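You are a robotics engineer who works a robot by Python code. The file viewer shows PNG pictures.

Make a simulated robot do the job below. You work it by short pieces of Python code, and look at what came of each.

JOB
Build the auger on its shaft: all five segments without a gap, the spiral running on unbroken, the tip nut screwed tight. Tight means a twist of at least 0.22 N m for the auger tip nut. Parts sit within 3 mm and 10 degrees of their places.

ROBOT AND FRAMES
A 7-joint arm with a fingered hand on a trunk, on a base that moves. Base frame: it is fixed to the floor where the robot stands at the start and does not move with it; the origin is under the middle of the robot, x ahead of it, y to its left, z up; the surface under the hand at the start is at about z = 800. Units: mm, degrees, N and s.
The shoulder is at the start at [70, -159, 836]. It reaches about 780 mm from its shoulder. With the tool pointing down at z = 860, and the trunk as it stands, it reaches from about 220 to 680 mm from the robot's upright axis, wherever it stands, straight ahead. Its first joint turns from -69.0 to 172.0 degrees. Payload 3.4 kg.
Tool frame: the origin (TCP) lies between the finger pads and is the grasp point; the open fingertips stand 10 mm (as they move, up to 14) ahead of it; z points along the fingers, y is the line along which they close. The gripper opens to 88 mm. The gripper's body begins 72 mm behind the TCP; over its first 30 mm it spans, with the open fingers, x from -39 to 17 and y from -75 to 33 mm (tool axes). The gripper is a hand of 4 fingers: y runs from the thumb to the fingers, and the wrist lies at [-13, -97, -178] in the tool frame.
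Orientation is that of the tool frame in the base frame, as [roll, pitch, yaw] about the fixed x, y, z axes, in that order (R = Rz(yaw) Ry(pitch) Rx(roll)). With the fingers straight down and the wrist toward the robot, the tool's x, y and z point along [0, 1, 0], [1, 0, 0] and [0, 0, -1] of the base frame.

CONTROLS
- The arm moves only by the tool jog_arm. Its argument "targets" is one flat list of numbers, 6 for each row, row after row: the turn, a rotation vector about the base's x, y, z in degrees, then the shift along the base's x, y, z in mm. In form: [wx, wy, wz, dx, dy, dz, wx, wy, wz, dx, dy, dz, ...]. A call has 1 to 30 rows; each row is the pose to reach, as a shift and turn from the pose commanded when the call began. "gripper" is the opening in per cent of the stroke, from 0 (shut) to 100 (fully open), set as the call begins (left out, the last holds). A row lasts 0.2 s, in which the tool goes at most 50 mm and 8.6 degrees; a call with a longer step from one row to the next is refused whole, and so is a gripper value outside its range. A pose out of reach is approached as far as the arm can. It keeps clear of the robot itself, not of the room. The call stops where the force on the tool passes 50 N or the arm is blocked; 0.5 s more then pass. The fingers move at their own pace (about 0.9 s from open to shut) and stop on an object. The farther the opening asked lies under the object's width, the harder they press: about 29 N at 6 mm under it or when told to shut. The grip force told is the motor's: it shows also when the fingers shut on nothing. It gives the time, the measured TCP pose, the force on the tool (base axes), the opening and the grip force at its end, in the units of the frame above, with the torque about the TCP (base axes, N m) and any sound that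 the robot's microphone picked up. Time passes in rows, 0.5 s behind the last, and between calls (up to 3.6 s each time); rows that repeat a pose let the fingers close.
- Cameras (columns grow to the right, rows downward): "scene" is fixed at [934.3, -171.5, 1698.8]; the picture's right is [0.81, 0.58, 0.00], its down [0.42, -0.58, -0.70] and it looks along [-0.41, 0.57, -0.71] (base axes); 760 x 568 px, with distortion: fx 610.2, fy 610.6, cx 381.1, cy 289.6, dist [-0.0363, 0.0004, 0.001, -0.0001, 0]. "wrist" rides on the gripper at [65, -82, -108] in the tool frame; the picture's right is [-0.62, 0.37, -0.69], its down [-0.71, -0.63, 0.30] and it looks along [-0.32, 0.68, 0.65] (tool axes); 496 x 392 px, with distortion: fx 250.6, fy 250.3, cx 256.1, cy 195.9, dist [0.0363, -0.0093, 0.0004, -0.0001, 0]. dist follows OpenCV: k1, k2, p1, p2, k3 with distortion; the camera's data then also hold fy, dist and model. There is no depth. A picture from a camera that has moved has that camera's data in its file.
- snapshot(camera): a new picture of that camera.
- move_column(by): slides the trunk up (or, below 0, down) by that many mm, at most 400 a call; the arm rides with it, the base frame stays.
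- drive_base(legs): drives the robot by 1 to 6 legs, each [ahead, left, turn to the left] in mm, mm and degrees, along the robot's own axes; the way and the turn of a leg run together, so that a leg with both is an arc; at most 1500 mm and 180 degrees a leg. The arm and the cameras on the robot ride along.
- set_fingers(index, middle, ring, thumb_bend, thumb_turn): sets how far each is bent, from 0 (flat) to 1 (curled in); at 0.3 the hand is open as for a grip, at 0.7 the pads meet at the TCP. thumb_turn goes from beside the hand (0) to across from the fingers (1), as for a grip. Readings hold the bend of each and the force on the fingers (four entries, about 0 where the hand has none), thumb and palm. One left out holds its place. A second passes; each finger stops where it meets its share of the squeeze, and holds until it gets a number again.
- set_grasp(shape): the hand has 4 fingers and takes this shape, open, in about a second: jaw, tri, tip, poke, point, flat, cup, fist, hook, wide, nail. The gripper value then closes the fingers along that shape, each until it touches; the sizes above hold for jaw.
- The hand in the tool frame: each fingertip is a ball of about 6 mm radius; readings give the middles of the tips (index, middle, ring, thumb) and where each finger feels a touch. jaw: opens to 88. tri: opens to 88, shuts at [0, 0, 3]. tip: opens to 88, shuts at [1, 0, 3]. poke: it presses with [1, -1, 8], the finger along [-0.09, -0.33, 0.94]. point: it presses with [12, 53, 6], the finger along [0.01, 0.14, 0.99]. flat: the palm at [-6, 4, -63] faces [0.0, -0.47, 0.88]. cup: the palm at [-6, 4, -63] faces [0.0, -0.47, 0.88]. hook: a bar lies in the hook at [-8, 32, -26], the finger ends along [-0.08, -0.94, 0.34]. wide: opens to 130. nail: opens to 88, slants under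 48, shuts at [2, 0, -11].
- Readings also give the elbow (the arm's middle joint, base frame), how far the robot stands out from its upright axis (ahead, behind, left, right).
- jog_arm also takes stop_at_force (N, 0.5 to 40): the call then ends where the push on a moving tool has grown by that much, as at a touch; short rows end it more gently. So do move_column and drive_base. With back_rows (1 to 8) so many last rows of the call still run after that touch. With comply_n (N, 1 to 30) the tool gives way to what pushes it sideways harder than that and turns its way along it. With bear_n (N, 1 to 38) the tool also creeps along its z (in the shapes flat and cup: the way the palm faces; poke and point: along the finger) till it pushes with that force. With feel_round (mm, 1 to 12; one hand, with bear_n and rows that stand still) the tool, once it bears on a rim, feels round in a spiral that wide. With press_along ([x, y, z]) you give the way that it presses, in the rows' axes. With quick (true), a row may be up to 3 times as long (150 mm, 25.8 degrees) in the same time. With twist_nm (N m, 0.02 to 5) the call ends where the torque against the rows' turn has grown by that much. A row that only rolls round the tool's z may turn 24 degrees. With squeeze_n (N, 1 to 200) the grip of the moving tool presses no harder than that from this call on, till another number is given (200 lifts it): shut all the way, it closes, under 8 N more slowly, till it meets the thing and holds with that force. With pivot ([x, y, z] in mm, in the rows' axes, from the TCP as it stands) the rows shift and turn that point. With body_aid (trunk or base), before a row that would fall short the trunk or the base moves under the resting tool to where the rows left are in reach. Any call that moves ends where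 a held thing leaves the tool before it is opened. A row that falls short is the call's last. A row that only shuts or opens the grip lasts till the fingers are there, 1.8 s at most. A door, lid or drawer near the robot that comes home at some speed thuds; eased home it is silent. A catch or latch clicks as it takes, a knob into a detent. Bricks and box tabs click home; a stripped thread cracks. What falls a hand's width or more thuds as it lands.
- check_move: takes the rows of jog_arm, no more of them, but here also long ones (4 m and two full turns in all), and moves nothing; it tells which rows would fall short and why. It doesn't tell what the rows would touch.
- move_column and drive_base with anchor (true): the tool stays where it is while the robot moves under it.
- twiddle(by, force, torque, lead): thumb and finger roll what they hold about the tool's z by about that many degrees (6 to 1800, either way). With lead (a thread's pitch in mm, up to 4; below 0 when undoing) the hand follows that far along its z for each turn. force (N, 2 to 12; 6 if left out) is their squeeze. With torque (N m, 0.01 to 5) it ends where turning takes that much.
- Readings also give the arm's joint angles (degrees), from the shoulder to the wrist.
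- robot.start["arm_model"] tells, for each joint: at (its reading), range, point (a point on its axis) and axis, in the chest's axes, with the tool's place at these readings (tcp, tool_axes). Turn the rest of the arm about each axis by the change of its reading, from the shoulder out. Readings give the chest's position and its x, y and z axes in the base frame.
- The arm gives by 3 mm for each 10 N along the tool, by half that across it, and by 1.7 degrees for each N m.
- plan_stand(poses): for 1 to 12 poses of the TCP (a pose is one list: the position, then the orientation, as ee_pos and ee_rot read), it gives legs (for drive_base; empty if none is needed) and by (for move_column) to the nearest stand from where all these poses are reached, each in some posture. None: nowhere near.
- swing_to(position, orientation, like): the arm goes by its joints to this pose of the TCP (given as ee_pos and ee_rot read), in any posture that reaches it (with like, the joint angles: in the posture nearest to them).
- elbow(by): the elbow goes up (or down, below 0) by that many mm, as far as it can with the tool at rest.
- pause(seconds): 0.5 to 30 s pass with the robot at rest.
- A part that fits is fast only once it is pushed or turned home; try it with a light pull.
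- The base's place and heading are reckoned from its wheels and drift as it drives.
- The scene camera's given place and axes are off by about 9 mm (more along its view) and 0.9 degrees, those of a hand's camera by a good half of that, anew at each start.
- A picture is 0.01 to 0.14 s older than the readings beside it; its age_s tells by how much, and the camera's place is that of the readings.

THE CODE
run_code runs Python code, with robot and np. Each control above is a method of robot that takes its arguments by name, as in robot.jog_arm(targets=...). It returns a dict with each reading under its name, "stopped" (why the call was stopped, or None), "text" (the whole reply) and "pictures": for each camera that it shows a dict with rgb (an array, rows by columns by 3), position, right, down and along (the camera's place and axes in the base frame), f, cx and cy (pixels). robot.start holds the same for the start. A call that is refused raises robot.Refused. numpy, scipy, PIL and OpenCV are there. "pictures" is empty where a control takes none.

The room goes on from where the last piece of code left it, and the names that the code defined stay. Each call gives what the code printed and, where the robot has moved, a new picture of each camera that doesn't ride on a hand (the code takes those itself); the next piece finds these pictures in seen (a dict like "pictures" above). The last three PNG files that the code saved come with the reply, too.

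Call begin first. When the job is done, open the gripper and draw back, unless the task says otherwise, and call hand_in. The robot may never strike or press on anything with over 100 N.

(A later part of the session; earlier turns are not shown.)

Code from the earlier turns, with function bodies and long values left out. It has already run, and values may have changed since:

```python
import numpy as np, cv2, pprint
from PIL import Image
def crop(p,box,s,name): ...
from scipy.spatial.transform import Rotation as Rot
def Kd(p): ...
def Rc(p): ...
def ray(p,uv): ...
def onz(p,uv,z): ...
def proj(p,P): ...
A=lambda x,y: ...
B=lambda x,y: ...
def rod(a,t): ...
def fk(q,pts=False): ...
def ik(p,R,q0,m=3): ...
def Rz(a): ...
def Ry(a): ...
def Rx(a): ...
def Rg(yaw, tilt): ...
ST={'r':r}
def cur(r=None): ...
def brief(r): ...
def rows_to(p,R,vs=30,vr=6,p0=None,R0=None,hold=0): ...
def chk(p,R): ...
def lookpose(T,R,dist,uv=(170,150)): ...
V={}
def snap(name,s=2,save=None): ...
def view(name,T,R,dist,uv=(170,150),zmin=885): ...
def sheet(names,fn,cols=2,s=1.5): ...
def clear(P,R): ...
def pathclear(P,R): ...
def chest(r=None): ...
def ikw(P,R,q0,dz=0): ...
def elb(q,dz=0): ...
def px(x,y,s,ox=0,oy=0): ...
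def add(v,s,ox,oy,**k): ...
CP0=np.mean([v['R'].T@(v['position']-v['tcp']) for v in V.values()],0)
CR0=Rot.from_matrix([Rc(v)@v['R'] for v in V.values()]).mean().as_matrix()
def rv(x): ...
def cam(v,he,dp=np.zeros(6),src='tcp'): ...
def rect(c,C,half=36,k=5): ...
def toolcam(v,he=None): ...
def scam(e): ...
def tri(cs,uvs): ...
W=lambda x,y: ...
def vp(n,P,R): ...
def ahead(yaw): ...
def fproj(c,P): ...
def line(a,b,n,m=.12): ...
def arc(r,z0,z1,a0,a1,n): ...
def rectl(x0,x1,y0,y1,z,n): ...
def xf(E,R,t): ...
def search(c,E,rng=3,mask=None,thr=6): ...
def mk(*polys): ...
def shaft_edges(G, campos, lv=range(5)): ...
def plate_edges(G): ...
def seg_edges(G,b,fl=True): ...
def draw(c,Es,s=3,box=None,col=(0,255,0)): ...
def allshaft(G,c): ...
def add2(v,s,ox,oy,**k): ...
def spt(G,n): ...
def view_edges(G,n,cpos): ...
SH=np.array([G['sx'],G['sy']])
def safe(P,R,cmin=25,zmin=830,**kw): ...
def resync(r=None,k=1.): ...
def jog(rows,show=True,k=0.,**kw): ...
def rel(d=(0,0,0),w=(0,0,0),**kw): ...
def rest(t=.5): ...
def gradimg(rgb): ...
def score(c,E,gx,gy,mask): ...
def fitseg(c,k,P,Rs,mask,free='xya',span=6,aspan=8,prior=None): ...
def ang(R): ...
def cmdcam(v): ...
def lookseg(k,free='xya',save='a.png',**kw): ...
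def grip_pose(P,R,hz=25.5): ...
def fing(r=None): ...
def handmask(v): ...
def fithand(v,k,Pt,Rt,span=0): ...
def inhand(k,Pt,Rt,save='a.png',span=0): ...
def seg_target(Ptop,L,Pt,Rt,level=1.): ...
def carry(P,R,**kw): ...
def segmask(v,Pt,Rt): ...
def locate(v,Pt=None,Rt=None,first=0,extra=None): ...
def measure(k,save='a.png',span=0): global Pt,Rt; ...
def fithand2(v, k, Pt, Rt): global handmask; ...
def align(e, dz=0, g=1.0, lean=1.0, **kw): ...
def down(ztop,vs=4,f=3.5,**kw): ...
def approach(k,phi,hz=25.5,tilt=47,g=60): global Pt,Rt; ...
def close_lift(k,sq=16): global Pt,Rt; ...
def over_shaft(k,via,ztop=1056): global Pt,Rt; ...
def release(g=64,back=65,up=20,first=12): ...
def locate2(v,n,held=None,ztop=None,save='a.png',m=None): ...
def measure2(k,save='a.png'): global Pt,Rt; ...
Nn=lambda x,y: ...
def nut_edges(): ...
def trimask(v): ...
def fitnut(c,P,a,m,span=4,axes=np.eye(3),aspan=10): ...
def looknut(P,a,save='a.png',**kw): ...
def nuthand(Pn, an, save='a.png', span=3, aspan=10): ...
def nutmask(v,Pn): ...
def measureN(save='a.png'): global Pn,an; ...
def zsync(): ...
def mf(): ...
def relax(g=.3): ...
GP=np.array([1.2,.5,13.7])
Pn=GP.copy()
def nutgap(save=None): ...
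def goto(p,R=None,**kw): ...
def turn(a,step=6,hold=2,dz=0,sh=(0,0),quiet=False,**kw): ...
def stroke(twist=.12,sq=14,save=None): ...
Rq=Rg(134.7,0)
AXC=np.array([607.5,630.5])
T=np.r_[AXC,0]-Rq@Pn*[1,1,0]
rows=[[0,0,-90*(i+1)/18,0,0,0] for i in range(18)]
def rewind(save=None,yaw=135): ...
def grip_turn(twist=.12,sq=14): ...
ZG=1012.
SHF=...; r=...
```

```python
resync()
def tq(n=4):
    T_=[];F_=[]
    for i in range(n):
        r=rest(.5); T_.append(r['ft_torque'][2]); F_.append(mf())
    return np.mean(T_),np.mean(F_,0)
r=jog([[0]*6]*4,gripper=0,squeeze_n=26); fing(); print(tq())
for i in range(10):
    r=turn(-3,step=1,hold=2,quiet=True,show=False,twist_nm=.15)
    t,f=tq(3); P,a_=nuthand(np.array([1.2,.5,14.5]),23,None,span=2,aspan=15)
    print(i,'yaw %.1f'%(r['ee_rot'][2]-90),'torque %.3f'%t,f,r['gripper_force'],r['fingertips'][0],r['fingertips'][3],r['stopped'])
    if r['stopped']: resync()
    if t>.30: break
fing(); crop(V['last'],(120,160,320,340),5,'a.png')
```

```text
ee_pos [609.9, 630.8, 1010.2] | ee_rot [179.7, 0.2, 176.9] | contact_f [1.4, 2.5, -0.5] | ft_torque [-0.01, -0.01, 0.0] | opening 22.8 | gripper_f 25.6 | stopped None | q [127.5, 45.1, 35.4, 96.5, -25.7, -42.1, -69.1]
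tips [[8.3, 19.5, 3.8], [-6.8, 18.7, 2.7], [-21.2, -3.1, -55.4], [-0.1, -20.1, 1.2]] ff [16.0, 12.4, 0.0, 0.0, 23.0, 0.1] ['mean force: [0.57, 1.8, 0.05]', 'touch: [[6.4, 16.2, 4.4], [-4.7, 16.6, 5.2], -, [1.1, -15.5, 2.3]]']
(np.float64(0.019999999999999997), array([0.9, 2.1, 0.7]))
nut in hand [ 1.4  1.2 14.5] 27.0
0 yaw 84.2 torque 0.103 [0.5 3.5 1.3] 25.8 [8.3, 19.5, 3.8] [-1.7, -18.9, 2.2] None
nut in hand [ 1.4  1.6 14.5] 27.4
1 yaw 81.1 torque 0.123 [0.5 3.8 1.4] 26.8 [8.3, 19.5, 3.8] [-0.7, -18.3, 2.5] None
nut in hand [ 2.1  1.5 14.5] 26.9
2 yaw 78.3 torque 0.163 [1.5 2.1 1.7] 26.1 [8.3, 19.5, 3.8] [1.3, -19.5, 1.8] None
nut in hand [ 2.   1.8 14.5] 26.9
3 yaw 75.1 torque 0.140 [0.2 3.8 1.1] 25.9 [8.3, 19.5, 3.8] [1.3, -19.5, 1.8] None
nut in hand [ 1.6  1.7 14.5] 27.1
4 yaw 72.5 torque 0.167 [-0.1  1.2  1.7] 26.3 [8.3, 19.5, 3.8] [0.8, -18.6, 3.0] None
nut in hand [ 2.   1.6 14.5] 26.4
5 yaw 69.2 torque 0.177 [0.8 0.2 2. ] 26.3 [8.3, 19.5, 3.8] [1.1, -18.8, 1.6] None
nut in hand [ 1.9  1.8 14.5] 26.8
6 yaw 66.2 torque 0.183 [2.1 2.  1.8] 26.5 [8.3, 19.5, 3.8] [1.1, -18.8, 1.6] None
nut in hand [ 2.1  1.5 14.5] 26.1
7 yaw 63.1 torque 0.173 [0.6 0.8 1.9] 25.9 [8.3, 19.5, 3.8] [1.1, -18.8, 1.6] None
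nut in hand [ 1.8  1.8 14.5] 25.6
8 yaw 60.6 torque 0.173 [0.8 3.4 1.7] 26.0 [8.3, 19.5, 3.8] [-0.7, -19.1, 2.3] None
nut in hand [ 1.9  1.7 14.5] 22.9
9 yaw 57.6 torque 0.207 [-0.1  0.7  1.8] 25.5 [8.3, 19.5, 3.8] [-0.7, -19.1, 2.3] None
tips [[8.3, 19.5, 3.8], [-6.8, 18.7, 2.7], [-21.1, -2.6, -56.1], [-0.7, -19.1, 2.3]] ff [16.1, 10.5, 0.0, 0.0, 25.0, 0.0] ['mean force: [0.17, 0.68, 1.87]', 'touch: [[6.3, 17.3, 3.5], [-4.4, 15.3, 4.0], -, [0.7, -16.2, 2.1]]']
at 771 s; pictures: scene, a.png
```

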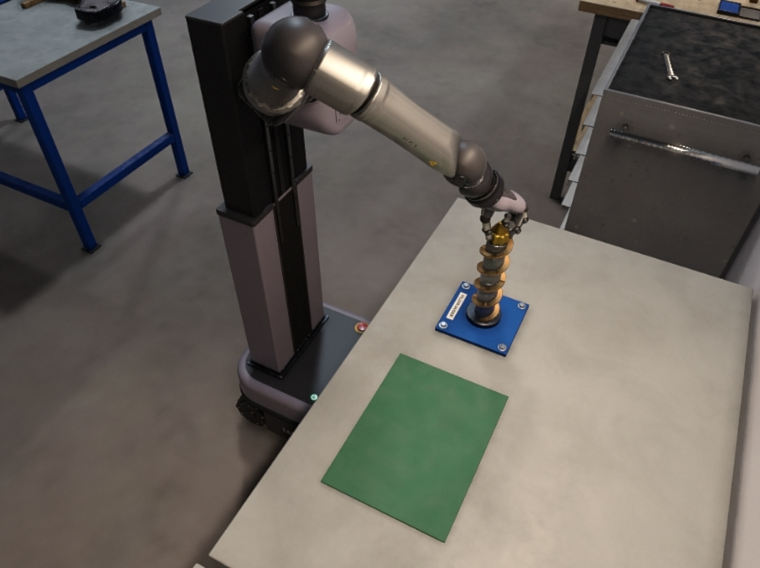

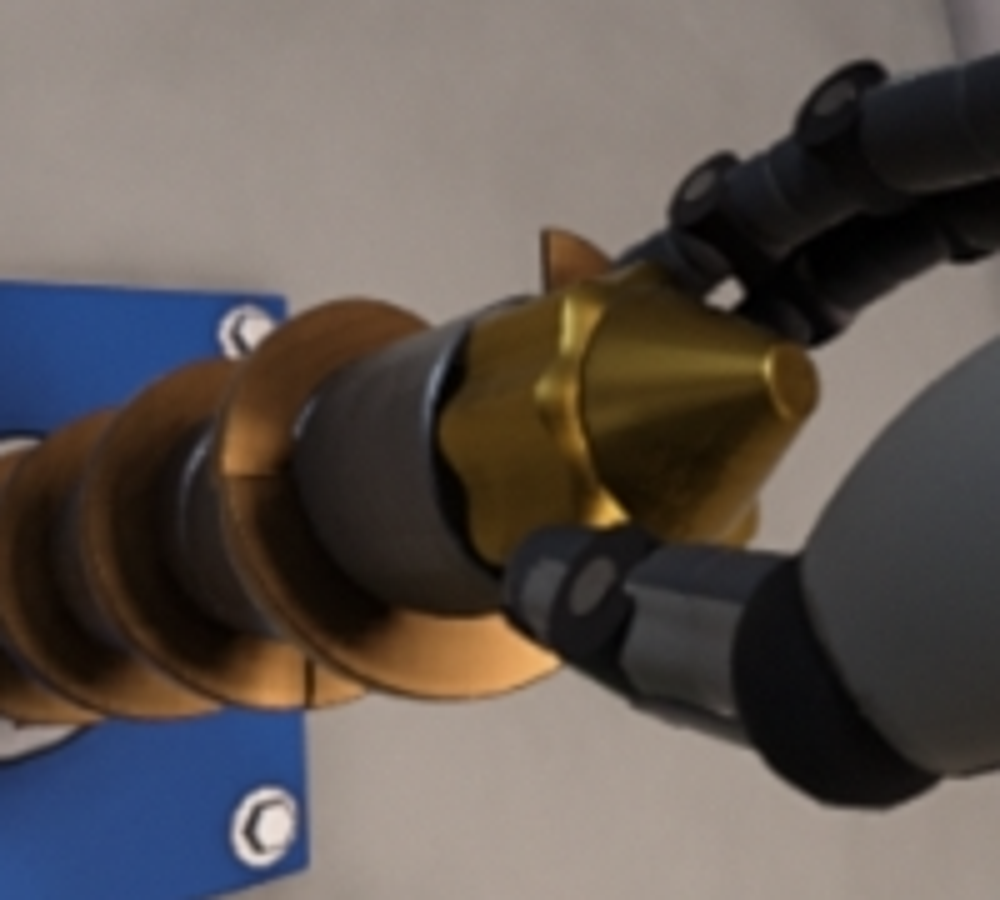

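```python
SHF=np.zeros(2); r=turn(2,step=1,hold=0,quiet=True,show=False)
ZG=1011.; rewind(yaw=(ang(ST['cR'])-90)%360+45)
print('zero',tq(5))
r=jog([[0]*6]*4,gripper=0,squeeze_n=26); fing()
for i in range(13):
    r=turn(-4,step=1,hold=2,quiet=True,show=False,twist_nm=.25)
    t,f=tq(4); P,a_=nuthand(np.array([1.5,1.2,14.5]),25,None,span=2,aspan=15)
    print(i,'yaw %.1f'%((r['ee_rot'][2]-90)%360),'torque %.3f'%t,f,r['gripper_force'],r['fingertips'][0],r['fingertips'][3],r['stopped'],[l for l in r['text'].split('\n') if 'sound' in l or 'heard' in l])
    if r['stopped']: resync()
    if t>.32: break
fing(); crop(V['last'],(120,160,320,340),5,'a.png')
```

```text
gap 2.2 lateral [ 0.9 -0.4] nut in tool [ 1.9  0.7 13.9] an 28.9
zero (np.float64(0.006), array([ 0.1, -0. , -0.1]))
ee_pos [609.5, 630.4, 1010.2] | ee_rot [-179.9, 0.3, -163.4] | contact_f [1.6, 2.4, 0.1] | ft_torque [0.07, 0.02, -0.03] | opening 22.9 | gripper_f 26.3 | stopped None | q [119.9, 42.2, 42.9, 86.4, -24.4, -58.4, -86.4]
tips [[7.9, 20.1, 4.7], [-8.4, 19.0, 2.5], [-21.0, -5.5, -52.9], [0.1, -18.9, 1.7]] ff [15.4, 10.8, 0.1, 0.0, 22.6, 0.1] ['mean force: [0.42, 1.52, 0.06]', 'touch: [[6.9, 16.6, 3.7], [-6.5, 16.2, 3.4], -, [1.3, -15.9, 1.9]]']
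nut in hand [ 1.3  1.1 14.5] 28.6
0 yaw 102.9 torque 0.078 [0.3 2.9 0.1] 25.6 [7.9, 20.1, 4.7] [-1.8, -19.3, 2.5] None []
nut in hand [ 1.3  0.9 14.5] 27.4
1 yaw 99.6 torque 0.202 [0.7 2.  0.1] 26.0 [7.2, 20.6, 3.7] [-1.3, -19.1, 2.1] None []
nut in hand [ 1.9  0.8 14.5] 27.4
2 yaw 95.3 torque 0.232 [-1.4  2.7  0. ] 26.0 [7.2, 20.6, 3.7] [0.5, -19.6, 2.4] None []
nut in hand [ 1.   0.8 14.5] 28.5
3 yaw 91.3 torque 0.247 [-0.4  3.8  0.3] 26.0 [7.2, 20.6, 3.7] [-2.0, -19.0, 2.6] None []
nut in hand [ 1.7  0.9 14.5] 28.9
4 yaw 87.5 torque 0.240 [0.2 2.8 0.2] 25.7 [7.2, 20.6, 3.7] [-0.7, -19.2, 2.6] None []
nut in hand [ 1.   0.8 14.5] 29.3
5 yaw 83.3 torque 0.232 [1.3 3.5 0. ] 26.0 [6.5, 19.9, 4.2] [-1.3, -19.6, 2.6] None []
nut in hand [ 1.1  2.4 14.5] 26.1
6 yaw 79.5 torque 0.290 [-1.   3.  -0.2] 26.5 [6.5, 19.9, 4.2] [-1.7, -20.3, 1.6] None []
nut in hand [ 2.8  2.2 14.5] 24.4
7 yaw 75.3 torque 0.302 [1.2 2.2 0.1] 25.6 [6.5, 19.9, 4.2] [-1.7, -20.3, 1.6] None []
nut in hand [ 3.6  2.2 14.5] 9.6
8 yaw 71.5 torque 0.325 [ 1.3  2.3 -0.1] 25.8 [6.5, 19.9, 4.2] [-1.5, -19.5, 1.4] None []
tips [[6.5, 19.9, 4.2], [-7.3, 17.3, 1.7], [-21.2, -3.0, -55.0], [-1.5, -19.5, 1.4]] ff [17.1, 10.7, 0.0, 0.1, 24.1, 0.0] ['mean force: [1.24, 2.44, 0.12]', 'touch: [[5.9, 17.3, 4.5], [-6.7, 14.8, 4.2], -, [0.1, -16.7, 2.3]]']
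at 812 s; pictures: scene, a.png
```

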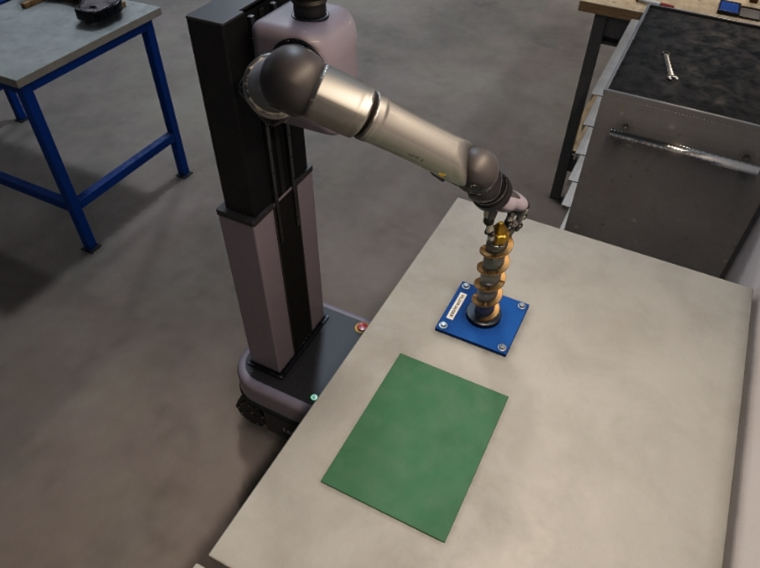

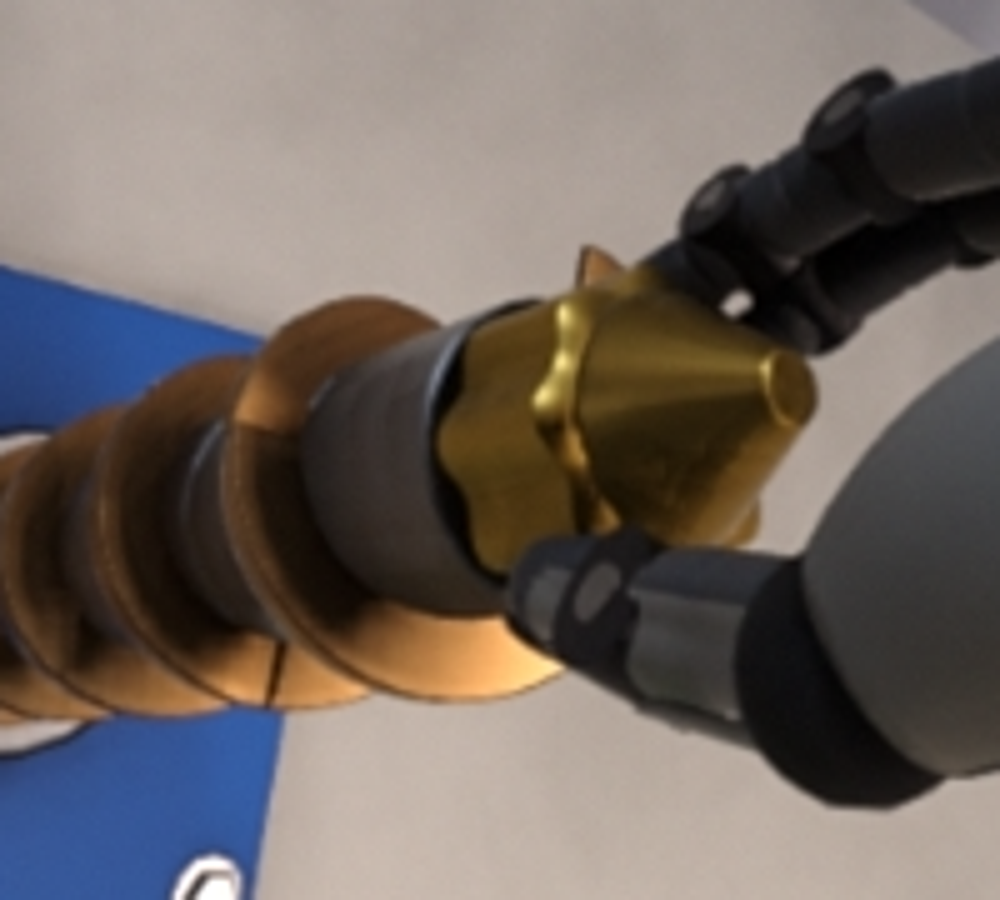

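```python
print(tq(8))
r=jog([[0]*6]*3,gripper=65); print(tq(3))
rel([0,0,70],vs=8,stop_at_force=4)
goto([660,480,1080],Rg(45,20),vs=20,vr=5,show=False)
safe([680,545,960],Rg(40,65),hold=2); snap('f1')
safe([680,545,880],Rg(40,65),hold=2); snap('f2')
Image.fromarray(np.hstack([cv2.resize(V[n]['rgb'][0:392,0:260],None,fx=3.5,fy=3.5,interpolation=cv2.INTER_CUBIC) for n in('f1','f2')])).save('b.png')
```

```text
(np.float64(0.2825), array([ 1.2,  2.3, -0.1]))
ee_pos [607.8, 630.0, 1012.0] | ee_rot [-179.8, 0.1, 161.1] | contact_f [0.3, 0.2, 0.0] | ft_torque [-0.02, 0.0, -0.02] | opening 56.1 | gripper_f 0.1 | stopped None | q [135.7, 42.4, 26.1, 104.2, -26.6, -28.5, -53.3]
(np.float64(-0.0033333333333333335), array([ 0. , -0.1, -0. ]))
ee_pos [609.2, 628.5, 1081.9] | ee_rot [-179.9, 0.1, 161.1] | contact_f [-0.2, -0.5, 0.0] | ft_torque [0.02, 0.02, -0.01] | opening 56.1 | gripper_f 0.0 | stopped None | q [144.8, 41.8, 26.5, 102.5, -24.4, -37.7, -50.0]
ee_pos [680.5, 543.7, 959.5] | ee_rot [179.7, -64.9, 130.5] | contact_f [-0.5, -0.2, -0.9] | ft_torque [0.0, 0.02, -0.03] | opening 56.1 | gripper_f 0.1 | stopped None | q [75.0, 31.2, 49.4, 12.6, 22.1, -94.8, -41.4]
Traceback (most recent call last):
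  File "code90", line 7, in <module>
    safe([680,545,880],Rg(40,65),hold=2); snap('f2')
    ~~~~^^^^^^^^^^^^^^^^^^^^^^^^^^^^^^^^
  File "code20", line 5, in safe
    if c[0]<cmin or c[1]<zmin or 'would fall short' in t: raise RuntimeError(f'unsafe {c} {t[:260]}')
                                                          ^^^^^^^^^^^^^^^^^^^^^^^^^^^^^^^^^^^^^^^^^^^
RuntimeError: unsafe [117.3 847.6] would fall short: row 1, 2 (row 1: the arm is stretched; short by 38.0 mm and 0.0 degrees; the last pose is in reach with the trunk moved by -100.0 mm; with body_aid the robot looks for a place from which the rows are in reach)
fingertips at the last pose, as
at 828 s; pictures: scene
```

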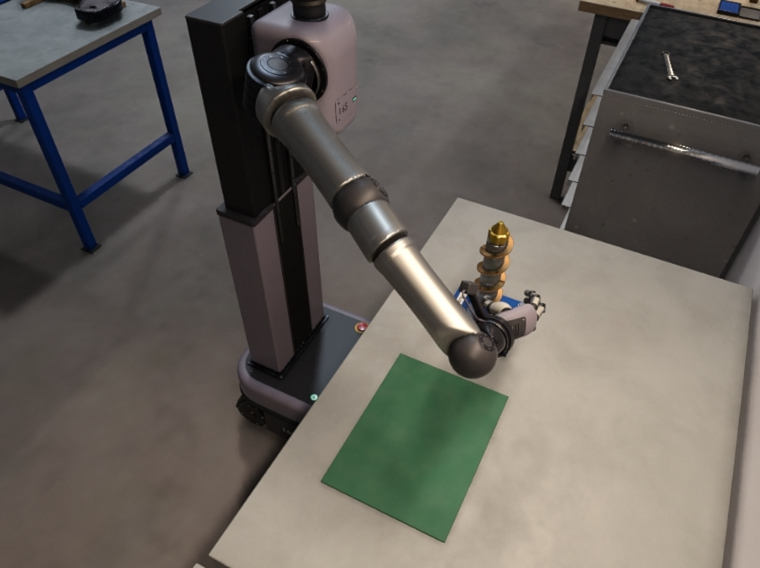

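```python
safe([635,525,950],Rg(5,55),hold=1)
safe([630,535,895],Rg(0,55),hold=2); snap('f2')
Image.fromarray(np.hstack([cv2.resize(V[n]['rgb'][0:392,0:260],None,fx=3.5,fy=3.5,interpolation=cv2.INTER_CUBIC) for n in('f1','f2')])).save('b.png')
```

```text
ee_pos [634.1, 524.8, 951.3] | ee_rot [179.9, -54.9, 95.0] | contact_f [-0.8, 0.7, 0.3] | ft_torque [-0.01, -0.02, 0.01] | opening 56.1 | gripper_f 0.2 | stopped None | q [115.0, 74.6, 31.3, 97.3, 16.1, -22.1, -49.1]
ee_pos [629.7, 534.3, 894.5] | ee_rot [-179.8, -55.1, 90.0] | contact_f [0.0, 0.5, 0.3] | ft_torque [0.02, -0.02, 0.0] | opening 56.1 | gripper_f 0.0 | stopped None | q [89.2, 74.3, 51.1, 96.2, 35.7, -16.9, -71.9]
at 831 s; pictures: scene, b.png
```

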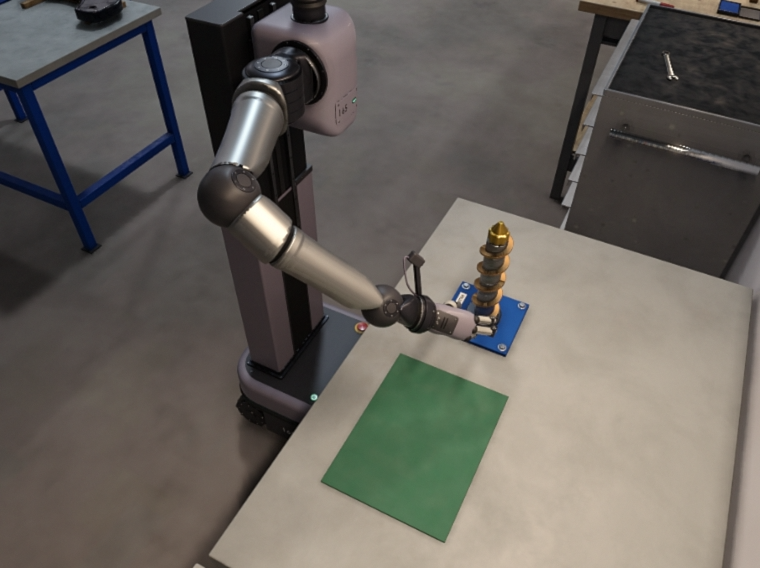

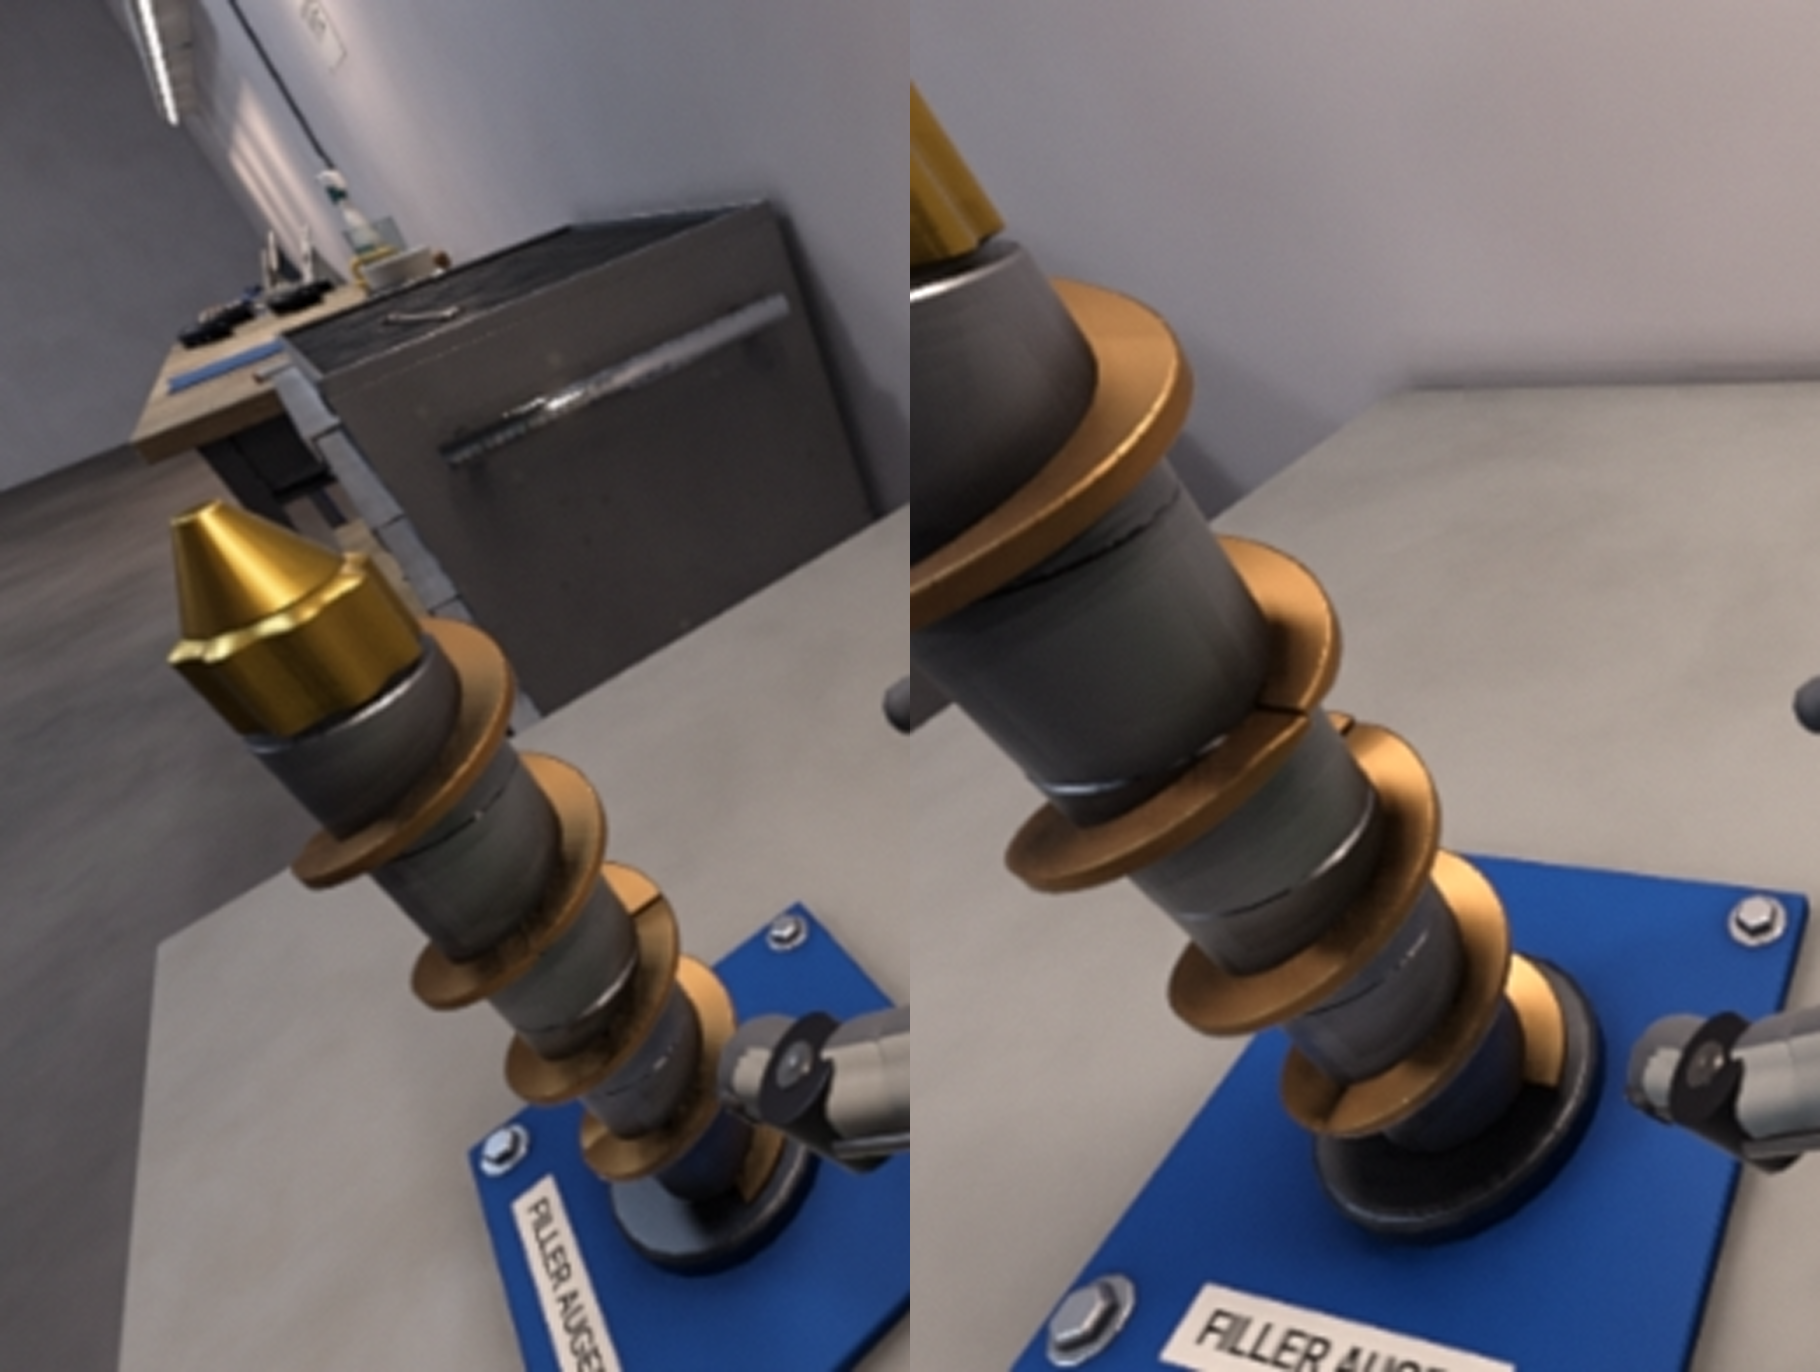

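```python
Tg=np.array([SH[0],SH[1],994.]); best=[]
for yaw in(-10,10,30):
  for tilt in(45,60):
    for lean in(-15,-25):
        R=Rg(yaw,tilt); R=Rot.from_rotvec(np.radians(-lean)*(Rz(yaw)@[0,-1,0])).as_matrix()@R
        for hd in range(20,100,10):
            d=Rz(yaw+hd)@[1,0,0]; cp_=Tg-125*d+[0,0,1]; P=cp_-R@CP0
            q=CR0@R.T@d; u=(256+250*q[0]/q[2],196+250*q[1]/q[2]); cl=clear(P,R)
            if q[2]>0 and 110<u[0]<330 and 70<u[1]<170 and cl[0]>45 and cl[1]>850:
                qq,e=ikw(P,R,ST['r']['joint angles'])
                if e<1 and 30<qq[3]<128: best.append((yaw,tilt,lean,hd,np.round(u),P,R,cl,qq))
for b in best: print(b[:6],np.round(b[7]),b[8].round())
```

```text
(-10, 45, -25, 40, array([151.,  81.]), array([628. , 578.2, 918.3])) [ 50. 874.] [ 72.  75.  68. 115. -48.  35. -11.]
(10, 45, -25, 40, array([151.,  81.]), array([645. , 588.6, 918.3])) [ 50. 874.] [  71.   71.   73.  100.   67.  -18. -130.]
(30, 45, -25, 40, array([151.,  81.]), array([657.4, 604.2, 918.3])) [ 50. 874.] [ 83.  59.  58.  79.  29. -39. -90.]
at 831 s; pictures: none, as the robot has not moved
```

```python
b=best[1]
safe(b[5]+[10,-40,0],b[6],cmin=35,vs=15,vr=4,show=False)
safe(b[5],b[6],cmin=35,vs=8,vr=4,hold=2,stop_at_force=4); v=snap('f3')
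crop(v,(70,0,240,170),6,'a.png'); print(v['position'])
```

```text
ee_pos [644.7, 587.8, 918.3] | ee_rot [146.7, -40.0, 122.7] | contact_f [-0.5, -0.5, 0.1] | ft_torque [-0.02, -0.01, 0.02] | opening 56.1 | gripper_f 0.0 | stopped None | q [65.1, 72.0, 80.2, 100.0, 63.8, -16.4, -128.7]
[525.7 535.8 996.2]
at 835 s; pictures: scene, a.png
```

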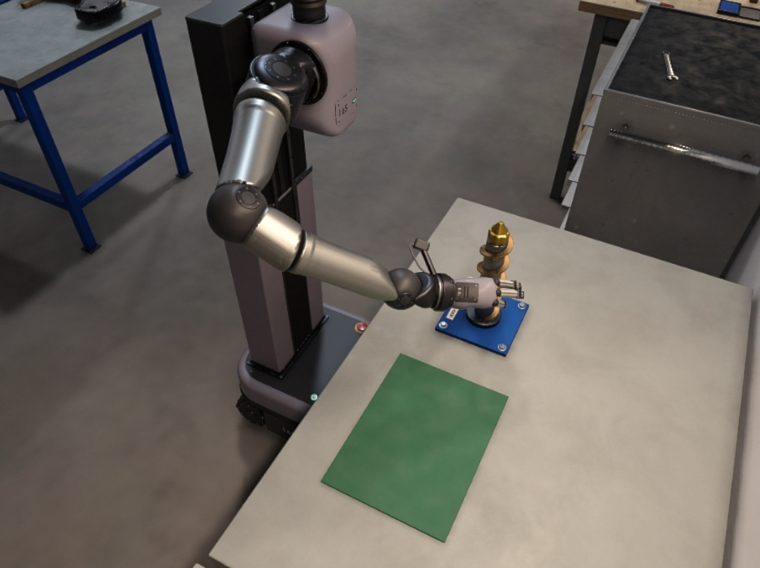

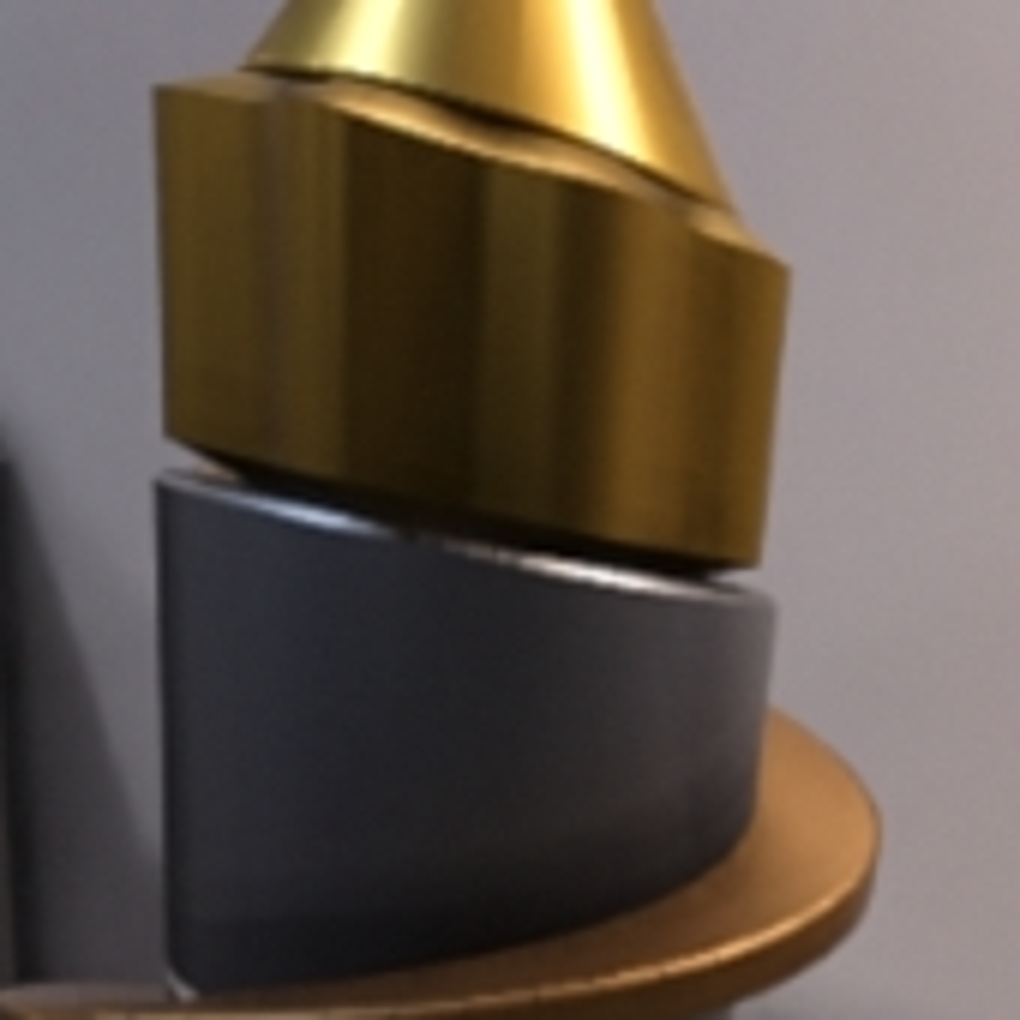

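```python
safe(b[5]+[10,-70,20],b[6],cmin=35,vs=12,vr=4,show=False)
safe([620,400,1060],Rg(10,20),vs=20,vr=5,hold=2)
r=jog([[0]*6]*3,gripper=100)
p=robot.snapshot(camera='scene')['pictures']['scene']; crop(p,(420,205,560,365),6,'a.png')
```

```text
ee_pos [619.4, 399.8, 1059.1] | ee_rot [179.8, -20.2, 100.3] | contact_f [-0.2, -0.3, 0.0] | ft_torque [0.01, 0.04, 0.01] | opening 56.1 | gripper_f 0.0 | stopped None | q [129.5, 93.9, 57.5, 101.4, -77.8, -57.7, 11.2]
ee_pos [619.5, 400.0, 1059.0] | ee_rot [179.8, -20.2, 100.4] | contact_f [-0.4, 0.0, 0.2] | ft_torque [0.02, 0.02, 0.04] | opening 85.4 | gripper_f 0.1 | stopped None | q [129.5, 93.8, 57.5, 101.4, -77.8, -57.6, 11.1]
at 841 s; pictures: scene, a.png
```

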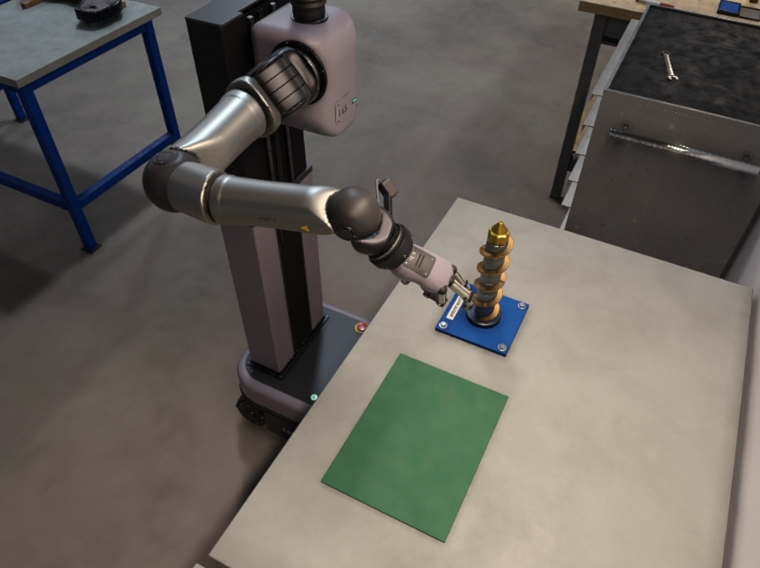

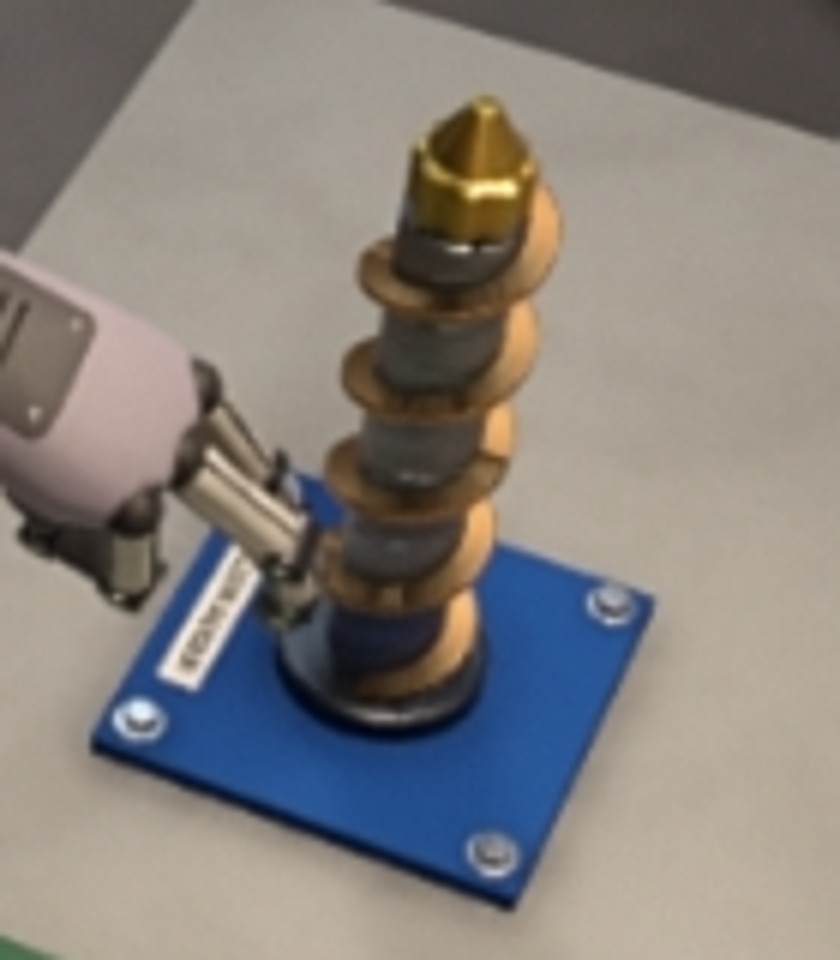

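Request:
hand_in()

```text
Handed in.
```

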